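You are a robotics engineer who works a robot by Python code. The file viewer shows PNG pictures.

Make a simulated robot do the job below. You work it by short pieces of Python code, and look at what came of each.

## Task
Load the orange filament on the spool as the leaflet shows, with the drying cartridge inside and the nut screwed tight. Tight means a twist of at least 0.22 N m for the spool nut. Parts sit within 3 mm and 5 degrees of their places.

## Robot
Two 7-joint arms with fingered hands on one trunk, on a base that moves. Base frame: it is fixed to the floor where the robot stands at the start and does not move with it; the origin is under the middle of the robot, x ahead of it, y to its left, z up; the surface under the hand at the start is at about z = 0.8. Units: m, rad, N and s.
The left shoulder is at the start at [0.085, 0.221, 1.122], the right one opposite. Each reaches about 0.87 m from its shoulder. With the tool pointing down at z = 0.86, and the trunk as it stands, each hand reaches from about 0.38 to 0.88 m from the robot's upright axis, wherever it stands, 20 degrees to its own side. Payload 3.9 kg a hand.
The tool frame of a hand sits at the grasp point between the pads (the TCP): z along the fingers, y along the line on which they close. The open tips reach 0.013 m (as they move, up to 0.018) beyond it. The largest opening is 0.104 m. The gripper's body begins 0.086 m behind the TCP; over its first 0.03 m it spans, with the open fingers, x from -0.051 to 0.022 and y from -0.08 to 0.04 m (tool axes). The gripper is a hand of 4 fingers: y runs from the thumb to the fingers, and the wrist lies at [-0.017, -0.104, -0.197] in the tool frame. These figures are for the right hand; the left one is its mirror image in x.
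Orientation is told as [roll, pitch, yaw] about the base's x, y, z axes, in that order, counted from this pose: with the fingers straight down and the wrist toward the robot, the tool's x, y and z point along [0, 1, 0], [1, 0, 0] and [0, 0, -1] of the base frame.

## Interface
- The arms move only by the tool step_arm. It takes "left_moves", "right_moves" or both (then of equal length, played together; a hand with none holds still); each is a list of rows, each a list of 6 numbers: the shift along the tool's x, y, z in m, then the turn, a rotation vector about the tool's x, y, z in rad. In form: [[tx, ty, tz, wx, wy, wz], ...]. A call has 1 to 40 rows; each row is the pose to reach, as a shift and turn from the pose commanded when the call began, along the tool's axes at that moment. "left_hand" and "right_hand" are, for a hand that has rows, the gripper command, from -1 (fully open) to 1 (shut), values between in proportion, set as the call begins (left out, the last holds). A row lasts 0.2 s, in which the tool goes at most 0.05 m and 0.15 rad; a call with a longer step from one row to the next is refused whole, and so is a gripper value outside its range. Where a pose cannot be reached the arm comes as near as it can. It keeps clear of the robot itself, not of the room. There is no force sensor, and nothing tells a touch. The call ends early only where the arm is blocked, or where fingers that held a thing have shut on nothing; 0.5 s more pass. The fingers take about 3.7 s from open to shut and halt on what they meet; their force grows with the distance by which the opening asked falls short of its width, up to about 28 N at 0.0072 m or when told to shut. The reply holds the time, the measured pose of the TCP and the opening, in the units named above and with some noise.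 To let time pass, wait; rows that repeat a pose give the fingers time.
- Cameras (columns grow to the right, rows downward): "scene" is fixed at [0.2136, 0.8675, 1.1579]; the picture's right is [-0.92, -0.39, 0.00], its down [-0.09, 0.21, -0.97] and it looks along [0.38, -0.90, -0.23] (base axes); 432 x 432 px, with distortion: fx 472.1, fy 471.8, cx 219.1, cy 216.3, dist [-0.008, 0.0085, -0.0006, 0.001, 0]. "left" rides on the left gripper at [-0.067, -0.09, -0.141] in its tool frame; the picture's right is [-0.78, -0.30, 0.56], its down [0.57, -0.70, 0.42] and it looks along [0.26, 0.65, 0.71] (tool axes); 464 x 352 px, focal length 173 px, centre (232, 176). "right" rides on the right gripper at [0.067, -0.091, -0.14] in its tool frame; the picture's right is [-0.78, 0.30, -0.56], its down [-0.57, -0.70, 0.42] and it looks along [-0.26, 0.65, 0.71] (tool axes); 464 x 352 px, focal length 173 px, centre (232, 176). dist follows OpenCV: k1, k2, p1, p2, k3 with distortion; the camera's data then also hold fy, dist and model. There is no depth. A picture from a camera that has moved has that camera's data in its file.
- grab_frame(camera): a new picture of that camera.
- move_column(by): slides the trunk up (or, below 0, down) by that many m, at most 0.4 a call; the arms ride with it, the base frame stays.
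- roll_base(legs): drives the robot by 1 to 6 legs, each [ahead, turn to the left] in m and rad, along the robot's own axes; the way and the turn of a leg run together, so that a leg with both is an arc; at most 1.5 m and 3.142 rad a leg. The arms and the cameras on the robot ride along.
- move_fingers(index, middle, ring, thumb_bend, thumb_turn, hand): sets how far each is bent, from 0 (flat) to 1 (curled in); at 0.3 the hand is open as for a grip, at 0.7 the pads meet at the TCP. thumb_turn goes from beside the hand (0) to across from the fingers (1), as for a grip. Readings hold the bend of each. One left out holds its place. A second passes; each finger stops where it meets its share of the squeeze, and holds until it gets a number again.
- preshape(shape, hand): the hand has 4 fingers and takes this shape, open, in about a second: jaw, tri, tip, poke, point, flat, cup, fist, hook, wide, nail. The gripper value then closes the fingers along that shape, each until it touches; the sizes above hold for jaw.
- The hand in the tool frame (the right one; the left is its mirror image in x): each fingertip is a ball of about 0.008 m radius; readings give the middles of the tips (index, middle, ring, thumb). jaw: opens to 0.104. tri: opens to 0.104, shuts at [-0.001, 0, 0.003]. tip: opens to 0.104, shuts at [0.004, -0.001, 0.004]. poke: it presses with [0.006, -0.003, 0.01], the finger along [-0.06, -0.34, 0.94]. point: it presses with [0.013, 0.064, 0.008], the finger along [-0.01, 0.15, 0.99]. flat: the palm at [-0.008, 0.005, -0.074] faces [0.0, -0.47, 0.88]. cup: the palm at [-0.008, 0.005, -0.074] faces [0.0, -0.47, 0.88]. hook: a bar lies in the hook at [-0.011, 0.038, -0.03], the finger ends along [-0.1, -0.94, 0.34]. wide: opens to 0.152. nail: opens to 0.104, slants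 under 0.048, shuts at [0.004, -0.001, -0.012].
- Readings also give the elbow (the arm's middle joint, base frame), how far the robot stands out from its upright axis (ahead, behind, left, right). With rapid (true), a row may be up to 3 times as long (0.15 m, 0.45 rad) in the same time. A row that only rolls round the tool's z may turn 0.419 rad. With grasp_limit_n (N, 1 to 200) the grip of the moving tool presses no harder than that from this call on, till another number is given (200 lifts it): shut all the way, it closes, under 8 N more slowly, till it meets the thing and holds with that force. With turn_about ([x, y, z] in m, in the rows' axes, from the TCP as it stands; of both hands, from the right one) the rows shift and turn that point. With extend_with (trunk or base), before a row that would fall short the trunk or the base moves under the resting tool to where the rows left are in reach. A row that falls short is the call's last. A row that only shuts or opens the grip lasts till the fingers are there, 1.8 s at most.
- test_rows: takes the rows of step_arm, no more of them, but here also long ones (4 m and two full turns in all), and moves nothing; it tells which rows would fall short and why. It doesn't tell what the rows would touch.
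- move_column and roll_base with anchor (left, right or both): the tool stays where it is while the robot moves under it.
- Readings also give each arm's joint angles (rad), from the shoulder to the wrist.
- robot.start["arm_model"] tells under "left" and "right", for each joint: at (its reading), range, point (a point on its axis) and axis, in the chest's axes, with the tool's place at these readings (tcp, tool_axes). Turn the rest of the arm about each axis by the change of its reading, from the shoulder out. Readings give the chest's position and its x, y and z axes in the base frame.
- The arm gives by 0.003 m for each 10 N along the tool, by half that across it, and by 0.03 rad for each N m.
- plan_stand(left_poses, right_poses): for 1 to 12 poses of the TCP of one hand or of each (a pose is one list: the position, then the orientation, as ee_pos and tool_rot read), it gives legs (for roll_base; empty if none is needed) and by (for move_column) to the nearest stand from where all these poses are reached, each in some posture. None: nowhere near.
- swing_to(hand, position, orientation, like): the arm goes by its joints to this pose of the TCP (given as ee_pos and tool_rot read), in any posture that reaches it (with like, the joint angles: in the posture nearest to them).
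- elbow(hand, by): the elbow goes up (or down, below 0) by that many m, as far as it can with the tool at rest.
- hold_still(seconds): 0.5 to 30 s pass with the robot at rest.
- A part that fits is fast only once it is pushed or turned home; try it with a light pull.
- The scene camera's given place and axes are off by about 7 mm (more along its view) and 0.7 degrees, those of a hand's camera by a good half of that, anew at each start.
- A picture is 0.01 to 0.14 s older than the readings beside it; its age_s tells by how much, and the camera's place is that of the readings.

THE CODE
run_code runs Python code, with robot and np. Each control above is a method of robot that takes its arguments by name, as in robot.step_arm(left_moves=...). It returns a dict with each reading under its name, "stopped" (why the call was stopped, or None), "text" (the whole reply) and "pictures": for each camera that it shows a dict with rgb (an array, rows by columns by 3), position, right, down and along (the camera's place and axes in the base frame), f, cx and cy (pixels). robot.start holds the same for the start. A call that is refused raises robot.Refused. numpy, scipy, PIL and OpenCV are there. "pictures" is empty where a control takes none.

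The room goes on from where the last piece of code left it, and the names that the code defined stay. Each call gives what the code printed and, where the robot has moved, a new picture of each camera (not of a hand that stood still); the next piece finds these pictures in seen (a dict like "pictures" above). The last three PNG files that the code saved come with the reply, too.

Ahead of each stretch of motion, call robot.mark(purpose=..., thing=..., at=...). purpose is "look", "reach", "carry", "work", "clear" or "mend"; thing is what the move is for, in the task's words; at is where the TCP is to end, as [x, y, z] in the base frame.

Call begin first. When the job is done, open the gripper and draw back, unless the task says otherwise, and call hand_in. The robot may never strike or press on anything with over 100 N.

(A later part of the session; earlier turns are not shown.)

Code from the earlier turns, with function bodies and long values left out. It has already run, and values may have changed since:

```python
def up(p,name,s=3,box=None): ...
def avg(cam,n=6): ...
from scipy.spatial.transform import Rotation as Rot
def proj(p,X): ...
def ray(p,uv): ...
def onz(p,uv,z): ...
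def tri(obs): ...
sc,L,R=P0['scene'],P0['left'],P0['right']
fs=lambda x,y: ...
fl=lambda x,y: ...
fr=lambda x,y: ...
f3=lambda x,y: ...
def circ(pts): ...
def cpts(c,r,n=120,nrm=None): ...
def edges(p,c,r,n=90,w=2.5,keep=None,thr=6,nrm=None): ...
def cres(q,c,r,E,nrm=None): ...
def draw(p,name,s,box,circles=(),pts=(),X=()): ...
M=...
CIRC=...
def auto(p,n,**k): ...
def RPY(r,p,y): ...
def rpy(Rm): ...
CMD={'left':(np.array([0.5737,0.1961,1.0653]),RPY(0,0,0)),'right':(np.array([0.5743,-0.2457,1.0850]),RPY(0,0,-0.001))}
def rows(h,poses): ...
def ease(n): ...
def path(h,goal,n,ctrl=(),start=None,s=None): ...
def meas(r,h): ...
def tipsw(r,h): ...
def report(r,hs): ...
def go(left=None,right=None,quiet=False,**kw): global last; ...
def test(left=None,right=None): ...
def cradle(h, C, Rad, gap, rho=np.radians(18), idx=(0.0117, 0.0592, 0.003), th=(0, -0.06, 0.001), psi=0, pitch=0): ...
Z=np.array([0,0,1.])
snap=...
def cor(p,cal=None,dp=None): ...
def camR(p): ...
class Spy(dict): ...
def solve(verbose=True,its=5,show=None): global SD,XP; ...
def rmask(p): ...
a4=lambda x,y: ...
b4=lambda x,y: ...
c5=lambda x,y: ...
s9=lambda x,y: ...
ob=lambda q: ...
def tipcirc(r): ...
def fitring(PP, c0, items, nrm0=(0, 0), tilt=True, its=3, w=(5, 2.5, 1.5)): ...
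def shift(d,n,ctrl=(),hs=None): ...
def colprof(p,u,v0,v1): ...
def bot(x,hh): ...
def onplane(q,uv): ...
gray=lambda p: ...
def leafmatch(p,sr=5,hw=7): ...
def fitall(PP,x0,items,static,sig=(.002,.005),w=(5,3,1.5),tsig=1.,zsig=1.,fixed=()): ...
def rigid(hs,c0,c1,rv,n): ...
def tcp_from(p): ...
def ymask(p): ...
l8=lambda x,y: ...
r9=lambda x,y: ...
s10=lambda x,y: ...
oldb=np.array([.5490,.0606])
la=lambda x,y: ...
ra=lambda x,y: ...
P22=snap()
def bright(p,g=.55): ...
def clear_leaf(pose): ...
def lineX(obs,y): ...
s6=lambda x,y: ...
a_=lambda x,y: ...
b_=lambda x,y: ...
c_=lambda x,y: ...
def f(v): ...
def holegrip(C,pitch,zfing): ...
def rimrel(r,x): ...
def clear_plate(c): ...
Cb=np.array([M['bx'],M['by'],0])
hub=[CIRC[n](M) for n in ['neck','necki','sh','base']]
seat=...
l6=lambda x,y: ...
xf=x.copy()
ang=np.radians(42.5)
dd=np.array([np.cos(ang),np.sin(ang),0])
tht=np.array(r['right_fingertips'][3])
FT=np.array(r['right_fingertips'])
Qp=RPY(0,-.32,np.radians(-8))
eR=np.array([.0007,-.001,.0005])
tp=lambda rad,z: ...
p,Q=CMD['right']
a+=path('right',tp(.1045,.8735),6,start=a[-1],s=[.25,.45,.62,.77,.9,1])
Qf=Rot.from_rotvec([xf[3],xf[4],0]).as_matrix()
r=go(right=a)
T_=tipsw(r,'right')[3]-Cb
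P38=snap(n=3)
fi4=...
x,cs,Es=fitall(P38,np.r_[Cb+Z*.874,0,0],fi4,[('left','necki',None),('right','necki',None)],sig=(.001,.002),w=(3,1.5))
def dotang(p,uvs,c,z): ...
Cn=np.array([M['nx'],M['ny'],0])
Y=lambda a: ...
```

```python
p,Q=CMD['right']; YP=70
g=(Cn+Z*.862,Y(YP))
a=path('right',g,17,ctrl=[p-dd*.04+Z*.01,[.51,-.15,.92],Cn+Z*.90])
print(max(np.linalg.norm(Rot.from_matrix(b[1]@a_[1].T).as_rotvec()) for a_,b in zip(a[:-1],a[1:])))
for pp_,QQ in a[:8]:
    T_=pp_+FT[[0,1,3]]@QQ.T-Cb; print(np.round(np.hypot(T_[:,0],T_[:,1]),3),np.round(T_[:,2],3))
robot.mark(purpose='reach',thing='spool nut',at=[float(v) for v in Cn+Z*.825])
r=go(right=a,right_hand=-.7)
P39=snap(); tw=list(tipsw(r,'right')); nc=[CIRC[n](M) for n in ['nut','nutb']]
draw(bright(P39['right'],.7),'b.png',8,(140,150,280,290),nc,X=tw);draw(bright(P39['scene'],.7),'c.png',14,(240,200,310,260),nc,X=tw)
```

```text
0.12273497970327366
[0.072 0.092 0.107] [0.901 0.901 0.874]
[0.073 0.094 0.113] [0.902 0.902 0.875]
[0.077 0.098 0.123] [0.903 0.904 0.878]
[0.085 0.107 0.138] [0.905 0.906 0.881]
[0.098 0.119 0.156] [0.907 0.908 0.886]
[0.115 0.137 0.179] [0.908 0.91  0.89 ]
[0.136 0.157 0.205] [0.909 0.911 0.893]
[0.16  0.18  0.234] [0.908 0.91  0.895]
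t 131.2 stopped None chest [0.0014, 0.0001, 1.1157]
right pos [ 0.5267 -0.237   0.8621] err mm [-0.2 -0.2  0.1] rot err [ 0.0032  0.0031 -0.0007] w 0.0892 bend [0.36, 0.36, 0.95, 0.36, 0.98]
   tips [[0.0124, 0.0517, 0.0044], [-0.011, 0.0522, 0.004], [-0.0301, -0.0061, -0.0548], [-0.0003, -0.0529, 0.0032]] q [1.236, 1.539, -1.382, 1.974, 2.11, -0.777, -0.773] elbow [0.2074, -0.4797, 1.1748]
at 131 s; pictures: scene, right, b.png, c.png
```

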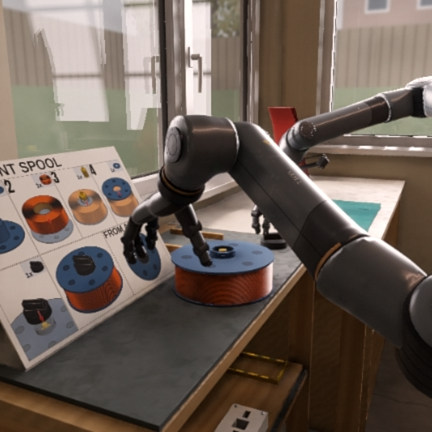

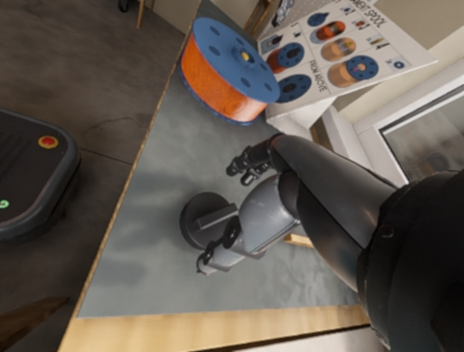

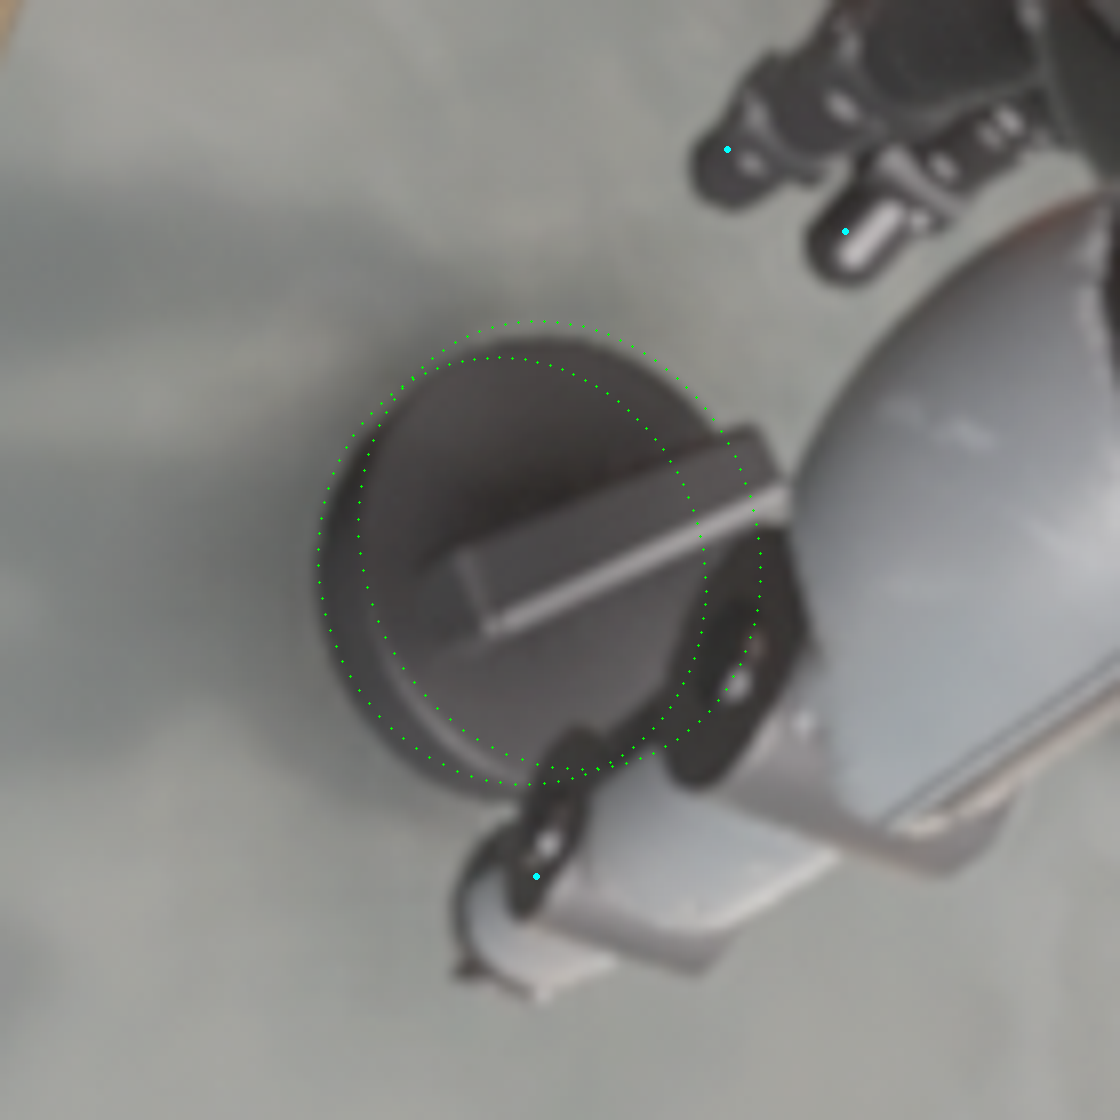

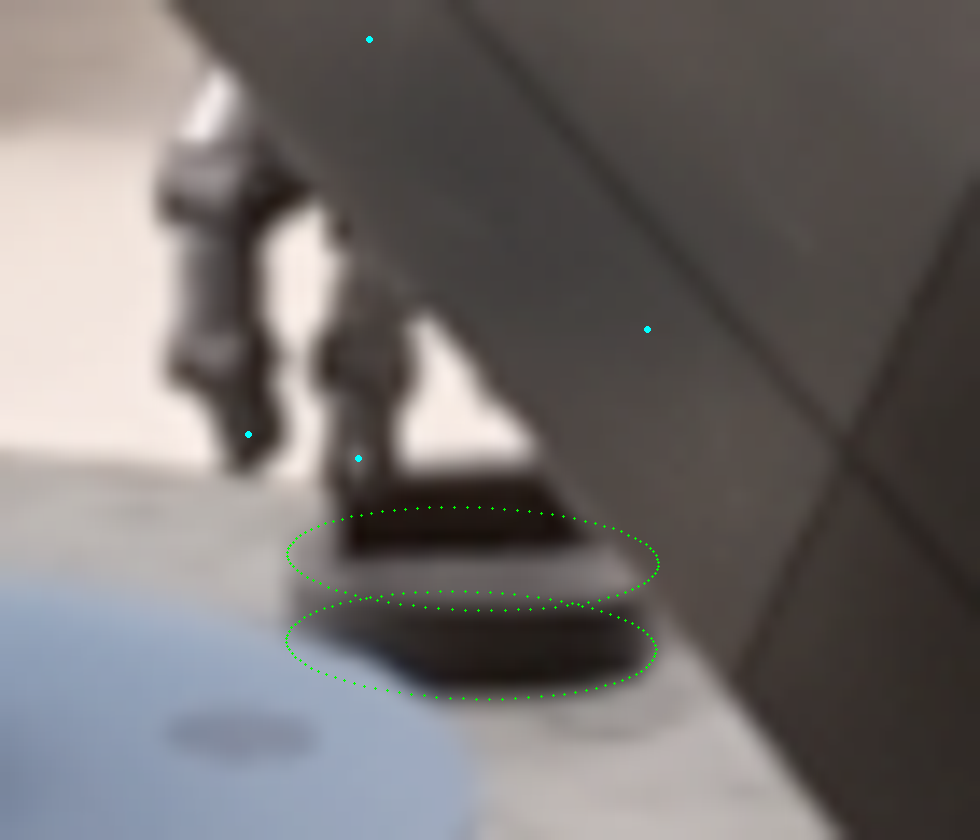

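```python
r=go(right=path('right',(Cn+Z*.8252,Y(YP)),6))
r=go(right=[CMD['right']],right_hand=1,grasp_limit_n=14)
P40=snap(); tw=list(tipsw(r,'right')); print(np.array(tw)-Cn)
draw(bright(P40['right'],.7),'b.png',8,(150,140,290,280),nc,X=tw);draw(bright(P40['scene'],.7),'c.png',12,(240,200,310,260),nc,X=tw)
draw(bright(P22['scene'],.6),'a.png',22,(255,225,293,255),nc+[(Cn+Z*.845,.0286)])
```

```text
t 134.8 stopped None chest [0.0015, 0.0001, 1.1156]
right pos [ 0.5271 -0.2365  0.824 ] err mm [ 0.2  0.3 -1.2] rot err [ 0.0039  0.0049 -0.0027] w 0.0892 bend [0.36, 0.36, 0.95, 0.36, 0.98]
   tips [[0.0124, 0.0517, 0.0044], [-0.011, 0.0522, 0.004], [-0.0301, -0.0061, -0.0548], [-0.0003, -0.0529, 0.0032]] q [1.211, 1.494, -1.445, 1.946, 2.087, -0.707, -0.806] elbow [0.2128, -0.4783, 1.1647]
t 136.9 stopped None chest [0.0015, 0.0001, 1.1156]
right pos [ 0.5272 -0.2367  0.8243] err mm [ 0.3  0.1 -0.9] rot err [ 0.0045  0.0037 -0.0007] w 0.0597 bend [0.48, 0.48, 0.99, 0.46, 0.99]
   tips [[0.0102, 0.0352, 0.0038], [-0.011, 0.0366, 0.0037], [-0.03, -0.0074, -0.0588], [0.0001, -0.0399, 0.0029]] q [1.211, 1.496, -1.445, 1.946, 2.087, -0.705, -0.806] elbow [0.2162, -0.478, 1.1631]
[[ 0.0027  0.0367  0.8207]
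 [ 0.0231  0.0307  0.8207]
 [ 0.0261 -0.0174  0.8829]
 [-0.0135 -0.0373  0.8213]]
at 137 s; pictures: scene, right, b.png, c.png, a.png
```

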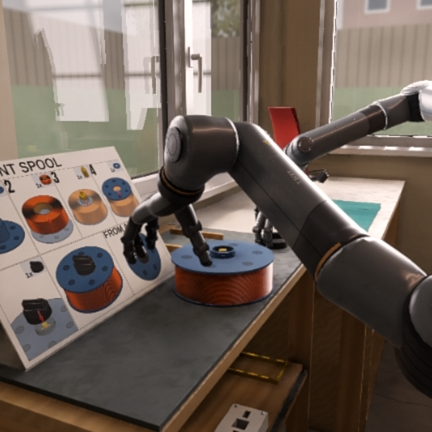

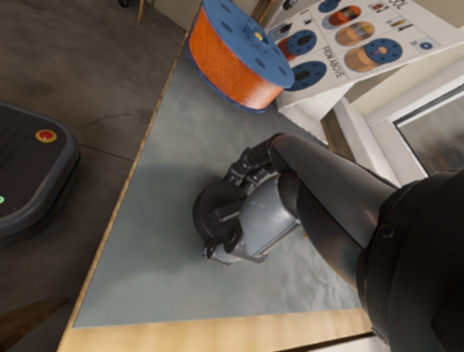

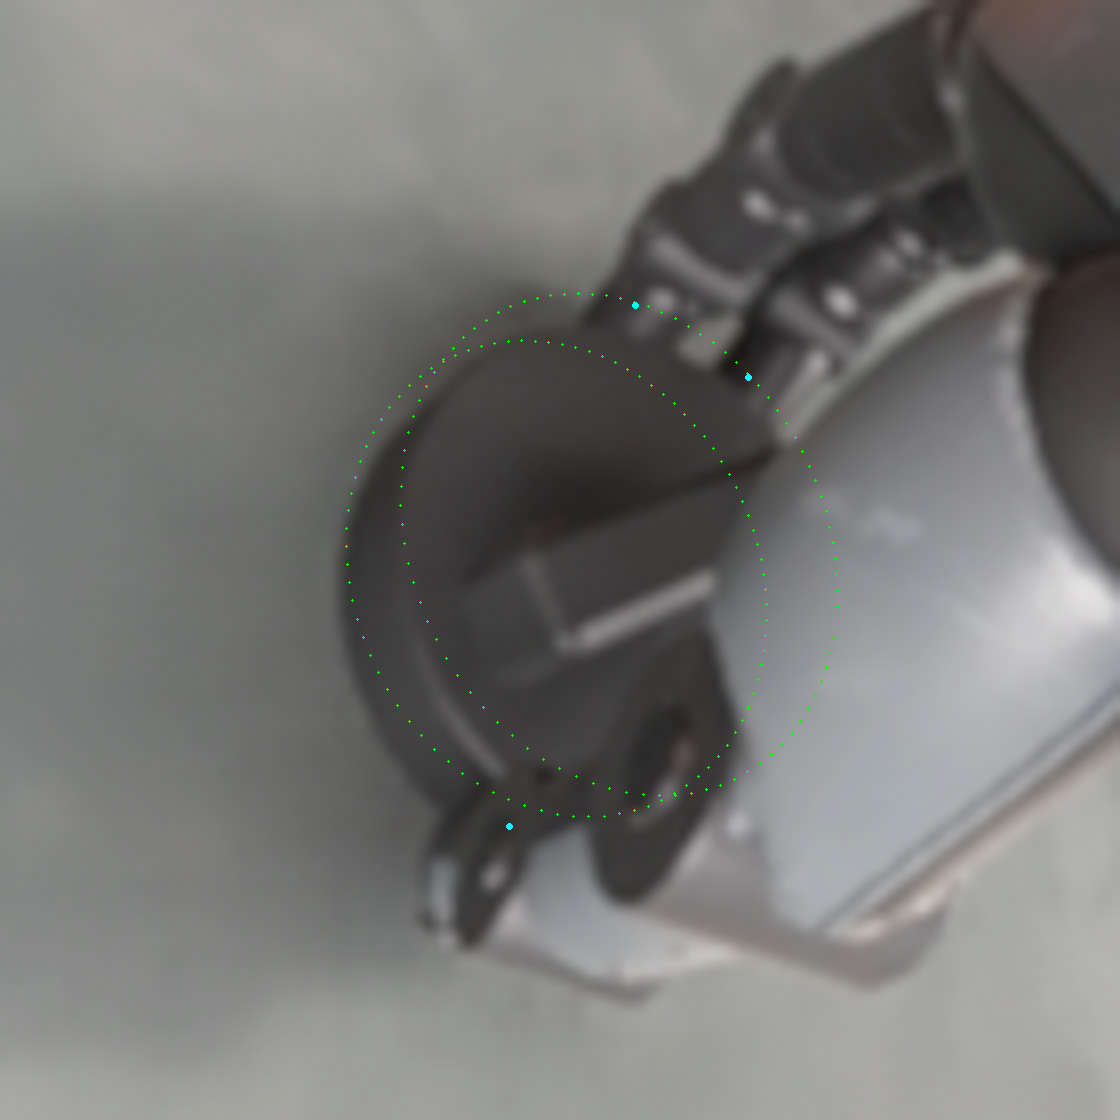

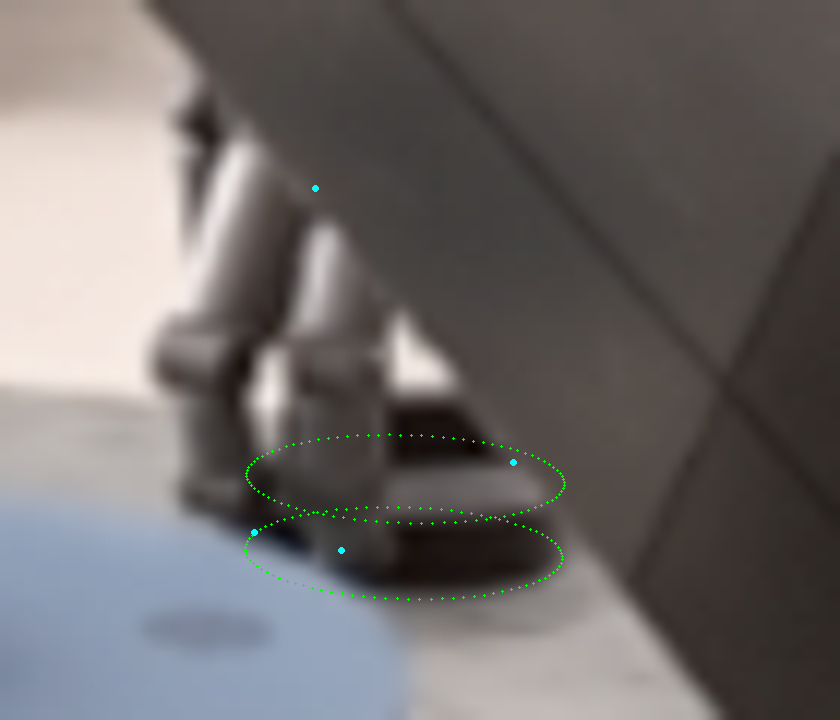

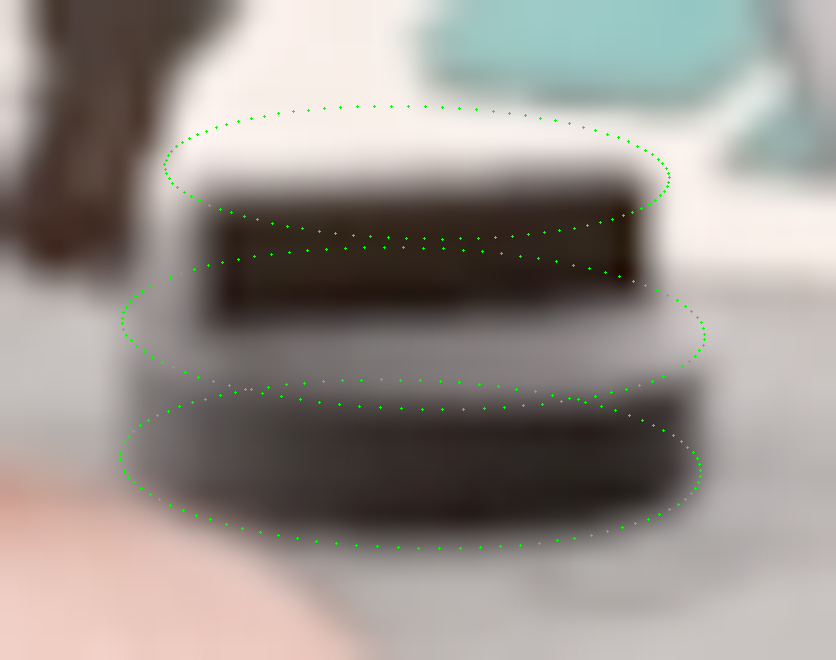

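```python
Y0=130
g=(Cb+Z*.909-Y(Y0)@np.array([0,-.0015,0]),Y(Y0))
a=path('right',g,20,ctrl=[Cn+Z*.93,[.53,-.15,.94],[.543,.05,.935]])
robot.mark(purpose='carry',thing='spool nut',at=[float(v) for v in Cb+Z*.898])
r=go(right=a); print([l for l in r['text'].split('\n') if 'allow' in l])
P41=snap(); tw=list(tipsw(r,'right')); print(np.array(tw)-Cb,circ(np.array(tw)[[0,1,3]]-Cb))
Hb=.0172; nn_=[(Cb+Z*.895,.033),(Cb+Z*(.895+Hb),.033)]+hub[:2]
draw(bright(P41['right'],.7),'b.png',8,(150,140,290,280),nn_,X=tw);draw(bright(P41['scene'],.7),'c.png',12,(185,205,265,275),nn_,X=tw);draw(bright(P41['left'],.7),'a.png',9,(305,90,430,200),nn_,X=tw)
```

```text
t 141.5 stopped None chest [0.0011, 0.0004, 1.1161]
right pos [0.543  0.0622 0.9091] err mm [0.9 0.4 0.1] rot err [ 0.0029  0.0012 -0.0009] w 0.0596 bend [0.49, 0.48, 1.0, 0.46, 0.99]
   tips [[0.0102, 0.0352, 0.0038], [-0.0108, 0.0369, 0.0031], [-0.0301, -0.0043, -0.0649], [0.0006, -0.0406, 0.0035]] q [1.506, 0.538, -1.253, 1.274, 2.197, -1.382, -1.299] elbow [0.3818, -0.2572, 1.1364]
["right joints allow a turn about the tool's z of: [1.047, -1.745]"]
[[-0.0305  0.0219  0.9054]
 [-0.0155  0.0367  0.9061]
 [ 0.0258  0.0173  0.974 ]
 [ 0.0255 -0.03    0.9055]] (array([0.0035, 0.0024]), np.float64(0.03920638533333414), array([-0., -0., -0.]))
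at 142 s; pictures: scene, right, b.png, c.png, a.png
```

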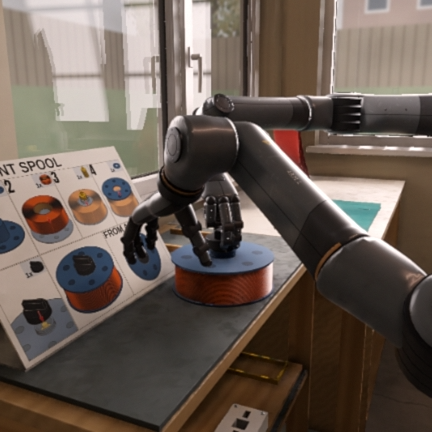

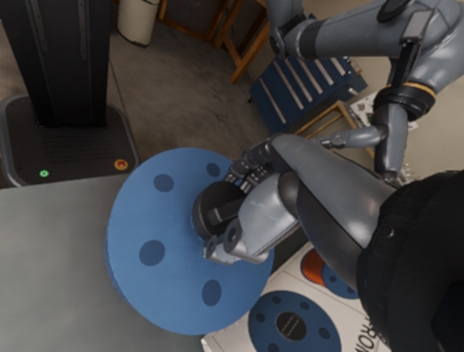

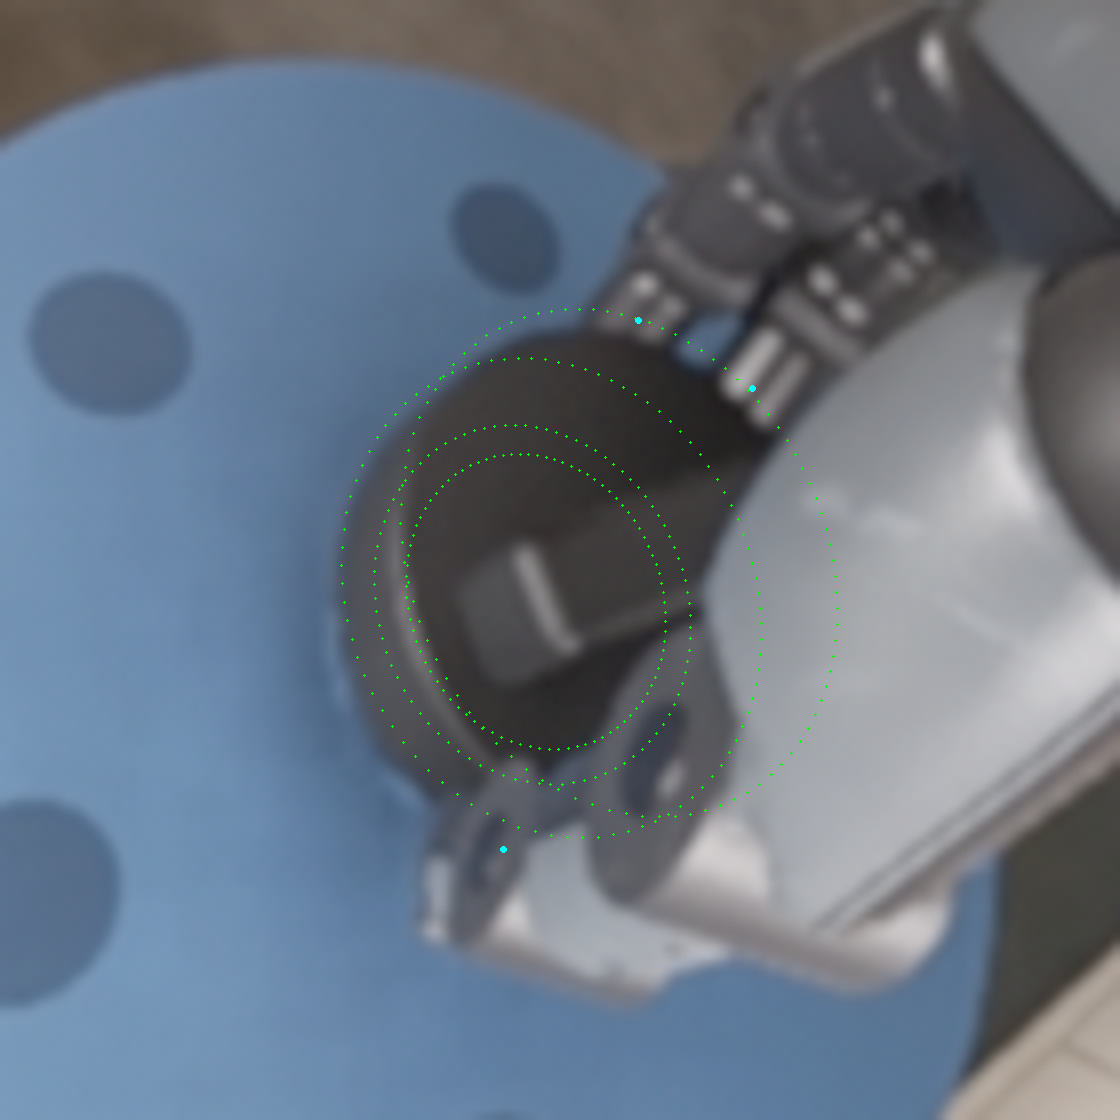

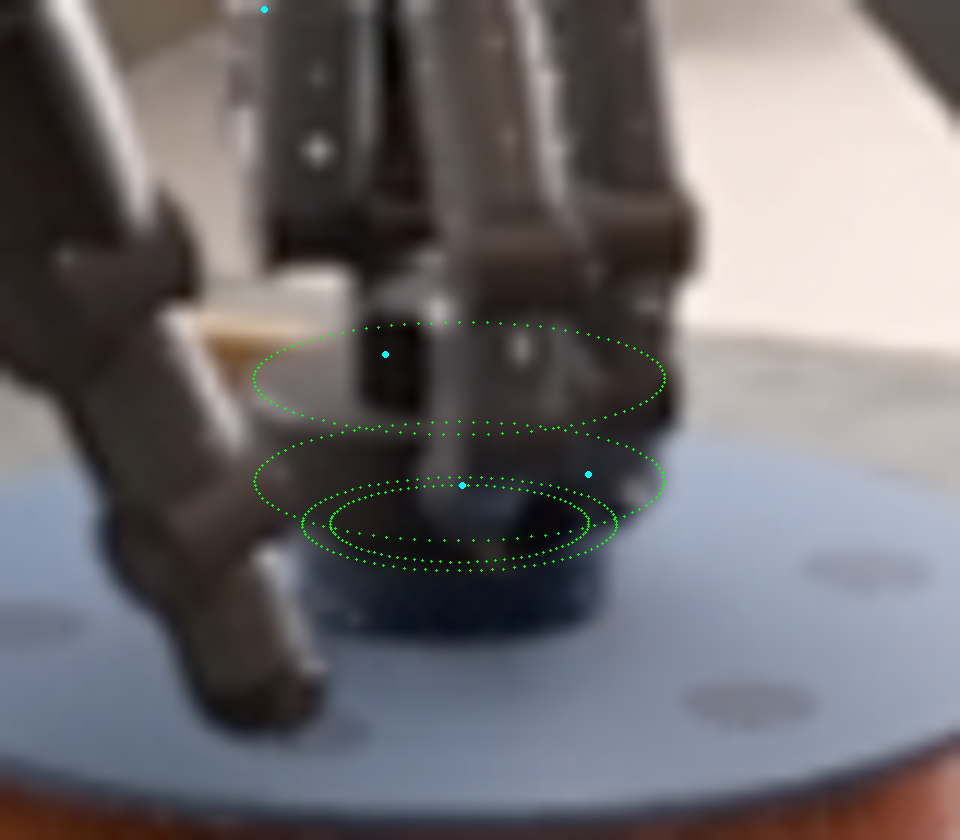

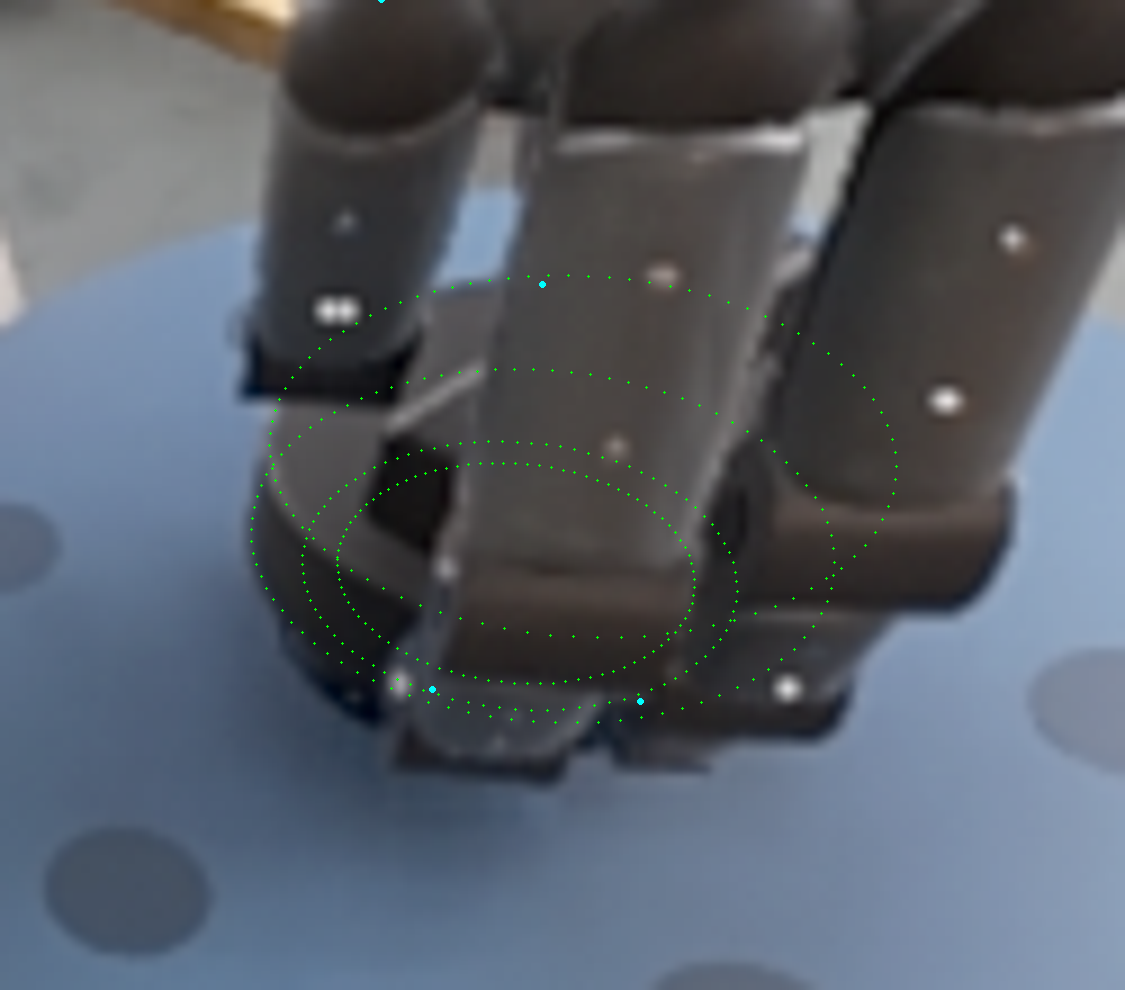

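```python
M.update(tx=.5440,ty=.0607,ztop=.8748); CIRC['top']=lambda m:([m['tx'],m['ty'],m['ztop']],m['rf'])
ni=[('right',-Hb+.0005,.033,lambda u,P:u[0]<202 and 198<u[1]<238),('right',-.0008,.0323,lambda u,P:204<u[0]<223 and u[1]<192)]
l9=lambda x,y:np.array([305+x/9,90+y/9])
fx=[('left',-Hb+.0005,.033,np.array([l9(248,545),l9(270,620)])),('left',-.002,.033,np.array([l9(264,450)])),('scene',-.002,.033,np.array([[185+250/12,205+390/12]]))]
st=[('right','top',lambda u,P:(u[0]>165 and u[0]<228 and u[1]<170) or (u[0]>215 and u[1]>275)),('left','top',lambda u,P:P[0]>.55 and P[1]>0)]
x,cs,Es=fitall(P41,np.r_[Cb+Z*(.8951+Hb),0,0],ni,st,sig=(.001,.002),w=(3,2,1.5),fixed=fx,tsig=.005,zsig=.0007); print(bot(x,Hb)-Cb)
p_,Q_=tcp_from(P41['right']); print('tcp',p_-CMD['right'][0],'nut in tool',Q_.T@(bot(x,Hb)-p_))
draw(bright(P41['right'],.7),'b.png',5,(90,130,310,345),cs,Es['right'])
```

```text
fit [0.5426 0.0609 0.9121 0.0015 0.0007] sd [0.0003 0.0004 0.0006 0.005  0.0049] cost 30.0 [18, 12, 2, 1, 1, 25, 27] {'left': 16, 'right': 1}
 dp left [-0.0004  0.0001 -0.    ] [-0.0015  0.0017  0.0017]
 dp right [-0.0018  0.0016  0.0003] [0.0005 0.0025 0.0001]
[-0.0005  0.0002  0.8949]
tcp [-0.002   0.0012  0.0007] nut in tool [-0.0005 -0.0033  0.0148]
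at 142 s; pictures: b.png
```

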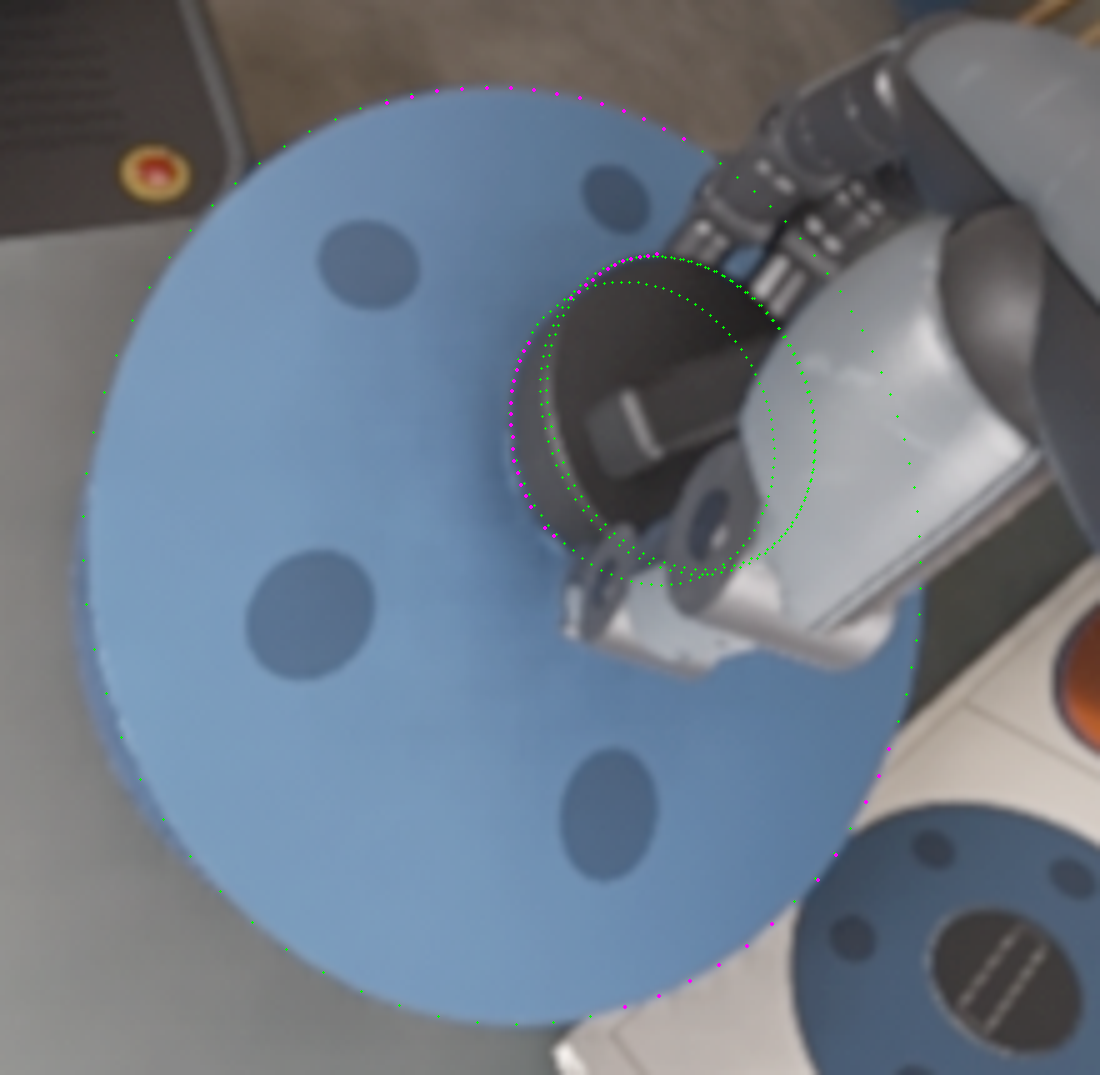

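```python
r=go(**shift(np.array([.0005,-.0002,-.011]),5,hs=['right']))
def nutfit(z0,yawok=True,c=None,show=True,fx=()):
    PP=snap(n=3)
    st=[('right','top',lambda u,P:(u[0]>165 and u[0]<228 and u[1]<170) or (u[0]>215 and u[1]>275)),('left','top',lambda u,P:P[0]>.55 and P[1]>0)]
    x,cs,Es=fitall(PP,np.r_[Cb+Z*(z0+Hb),0,0],ni,st,sig=(.001,.002),w=(3,2,1.5),tsig=.005,zsig=.001); 
    p_,Q_=tcp_from(PP['right']); print('nut bottom',bot(x,Hb)-Cb,'tcp err',p_-CMD['right'][0],Rot.from_matrix(Q_@CMD['right'][1].T).as_rotvec(),'nut in tool',Q_.T@(bot(x,Hb)-p_))
    if show:
        draw(bright(PP['right'],.7),'b.png',5,(90,130,310,345),cs,Es['right']);draw(bright(PP['scene'],.6),'c.png',10,(165,205,285,315),cs+[CIRC['base'](M)]);draw(bright(PP['left'],.6),'a.png',6,(274,90,464,260),cs)
    return PP,x
P42,x=nutfit(.885)
```

```text
t 145.1 stopped None chest [0.001, 0.0003, 1.1161]
right pos [0.5436 0.0619 0.8967] err mm [ 1.   0.3 -1.3] rot err [ 0.0017  0.0027 -0.0009] w 0.0596 bend [0.49, 0.48, 1.0, 0.46, 0.99]
   tips [[0.0102, 0.0352, 0.0038], [-0.0108, 0.0369, 0.0031], [-0.0301, -0.0043, -0.0649], [0.0014, -0.0408, 0.0028]] q [1.487, 0.529, -1.258, 1.269, 2.183, -1.374, -1.309] elbow [0.3782, -0.2585, 1.1279]
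fit [0.5431 0.0573 0.9031 0.0012 0.    ] sd [0.0003 0.0006 0.0009 0.005  0.0049] cost 16.4 [19, 12, 28, 26] {'left': 15, 'right': 1}
 dp left [-0.0002  0.0001 -0.0004] [-0.0013  0.001   0.0013]
 dp right [-0.0023  0.0001  0.0005] [0.0003 0.0017 0.001 ]
nut bottom [-0.     -0.0034  0.8859] tcp err [-0.0026 -0.0003 -0.0003] [0.004  0.0041 0.0004] nut in tool [ 0.0003 -0.0051  0.0118]
at 145 s; pictures: scene, right, b.png, c.png, a.png
```

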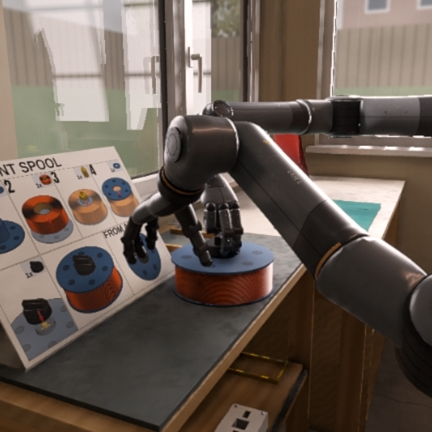

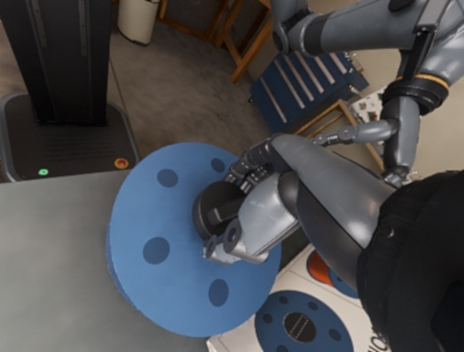

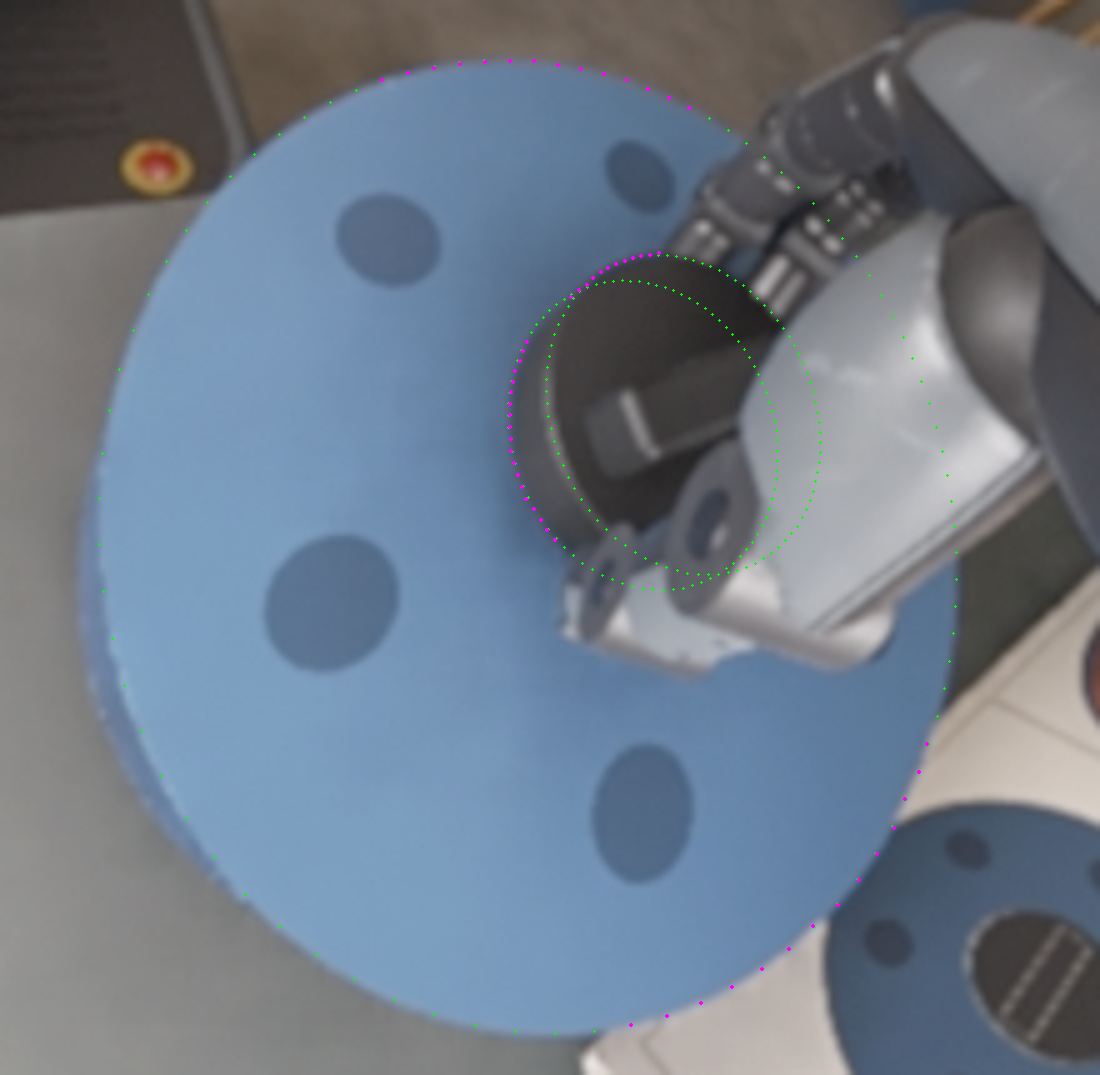

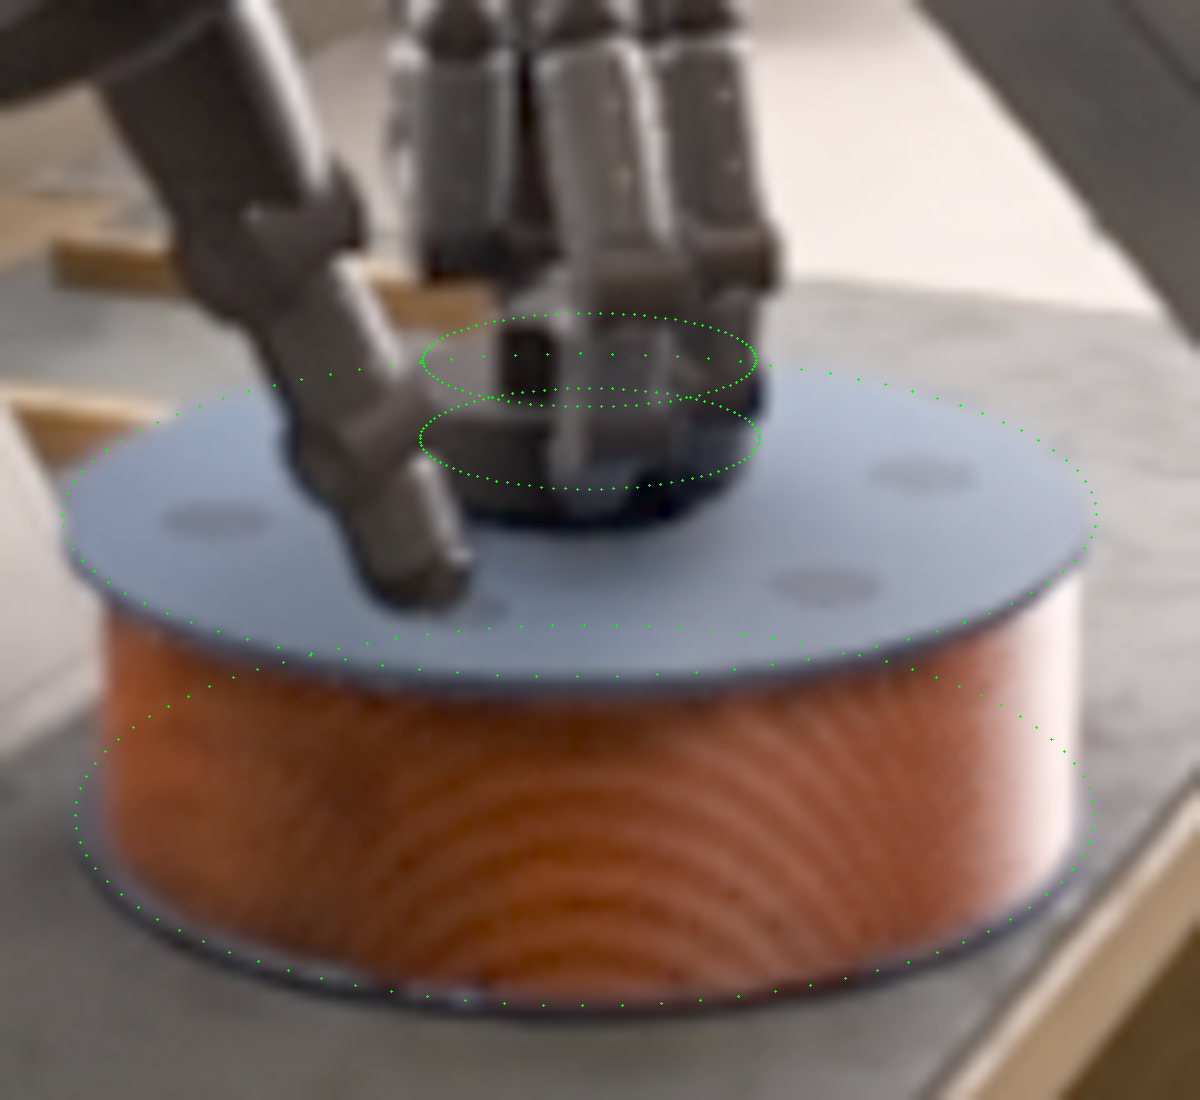

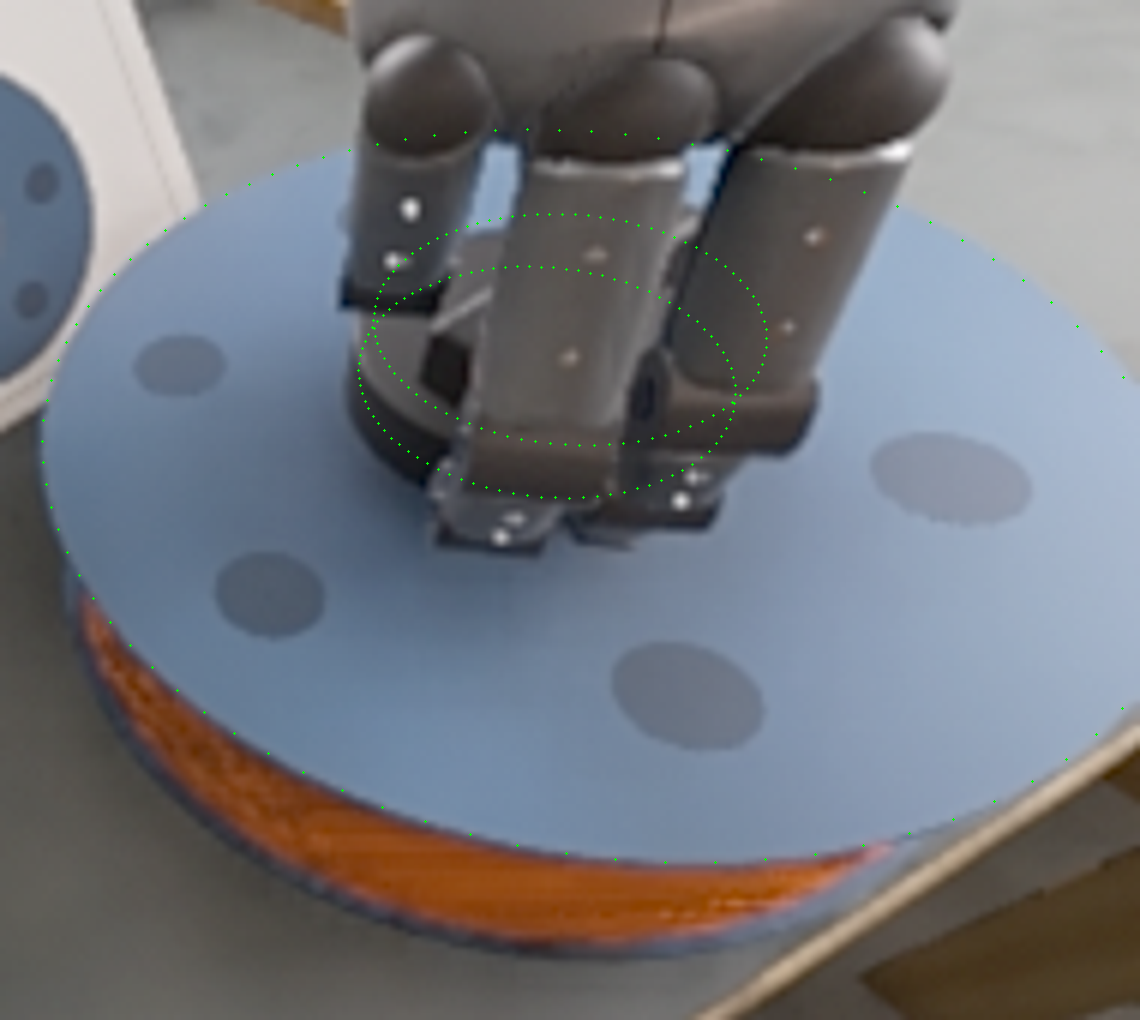

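```python
import inspect
PP=snap(n=3)
up(bright(PP['right'],.7),'a.png',2.5); up(bright(PP['left'],.7),'b.png',2.5); up(bright(PP['scene'],.7),'c.png',4,(100,110,340,340))
print(robot.start['arm_model']['right'])
```

```text
{'at': [0.97058, 1.35542, -0.5154, 2.10015, 1.24459, -1.52315, 0.90199], 'range': [[-1.15192, 2.96706], [-0.40143, 2.56563], [-2.56563, 2.56563], [0.03491, 2.51327], [-2.86234, 2.86234], [-2.00713, 2.00713], [-3.00197, 3.00197]], 'point': [[0.0698, -0.1535, 0.0001], [0.0867, -0.2204, 0.0086], [0.122, -0.2996, 0.0079], [0.2295, -0.4734, 0.0175], [0.3099, -0.4059, 0.0596], [0.4699, -0.2627, 0.1663], [0.503, -0.2627, 0.1223]], 'axis': [[-0.0001, -0.9553, 0.2955], [-0.5646, -0.2439, -0.7885], [0.4068, -0.9135, -0.0087], [-0.3466, -0.1631, 0.9237], [0.5241, 0.783, 0.3349], [0.6258, -0.6208, 0.4721], [0.6019, -0.0005, -0.7986]], 'slides': [False, False, False, False, False, False, False], 'tcp': [0.5744, -0.2459, -0.0303], 'tool_axes': [[0.0012, 1.0, 0.0002], [1.0, -0.0012, 0.0001], [0.0001, 0.0002, -1.0]]}
at 147 s; pictures: a.png, b.png, c.png
```

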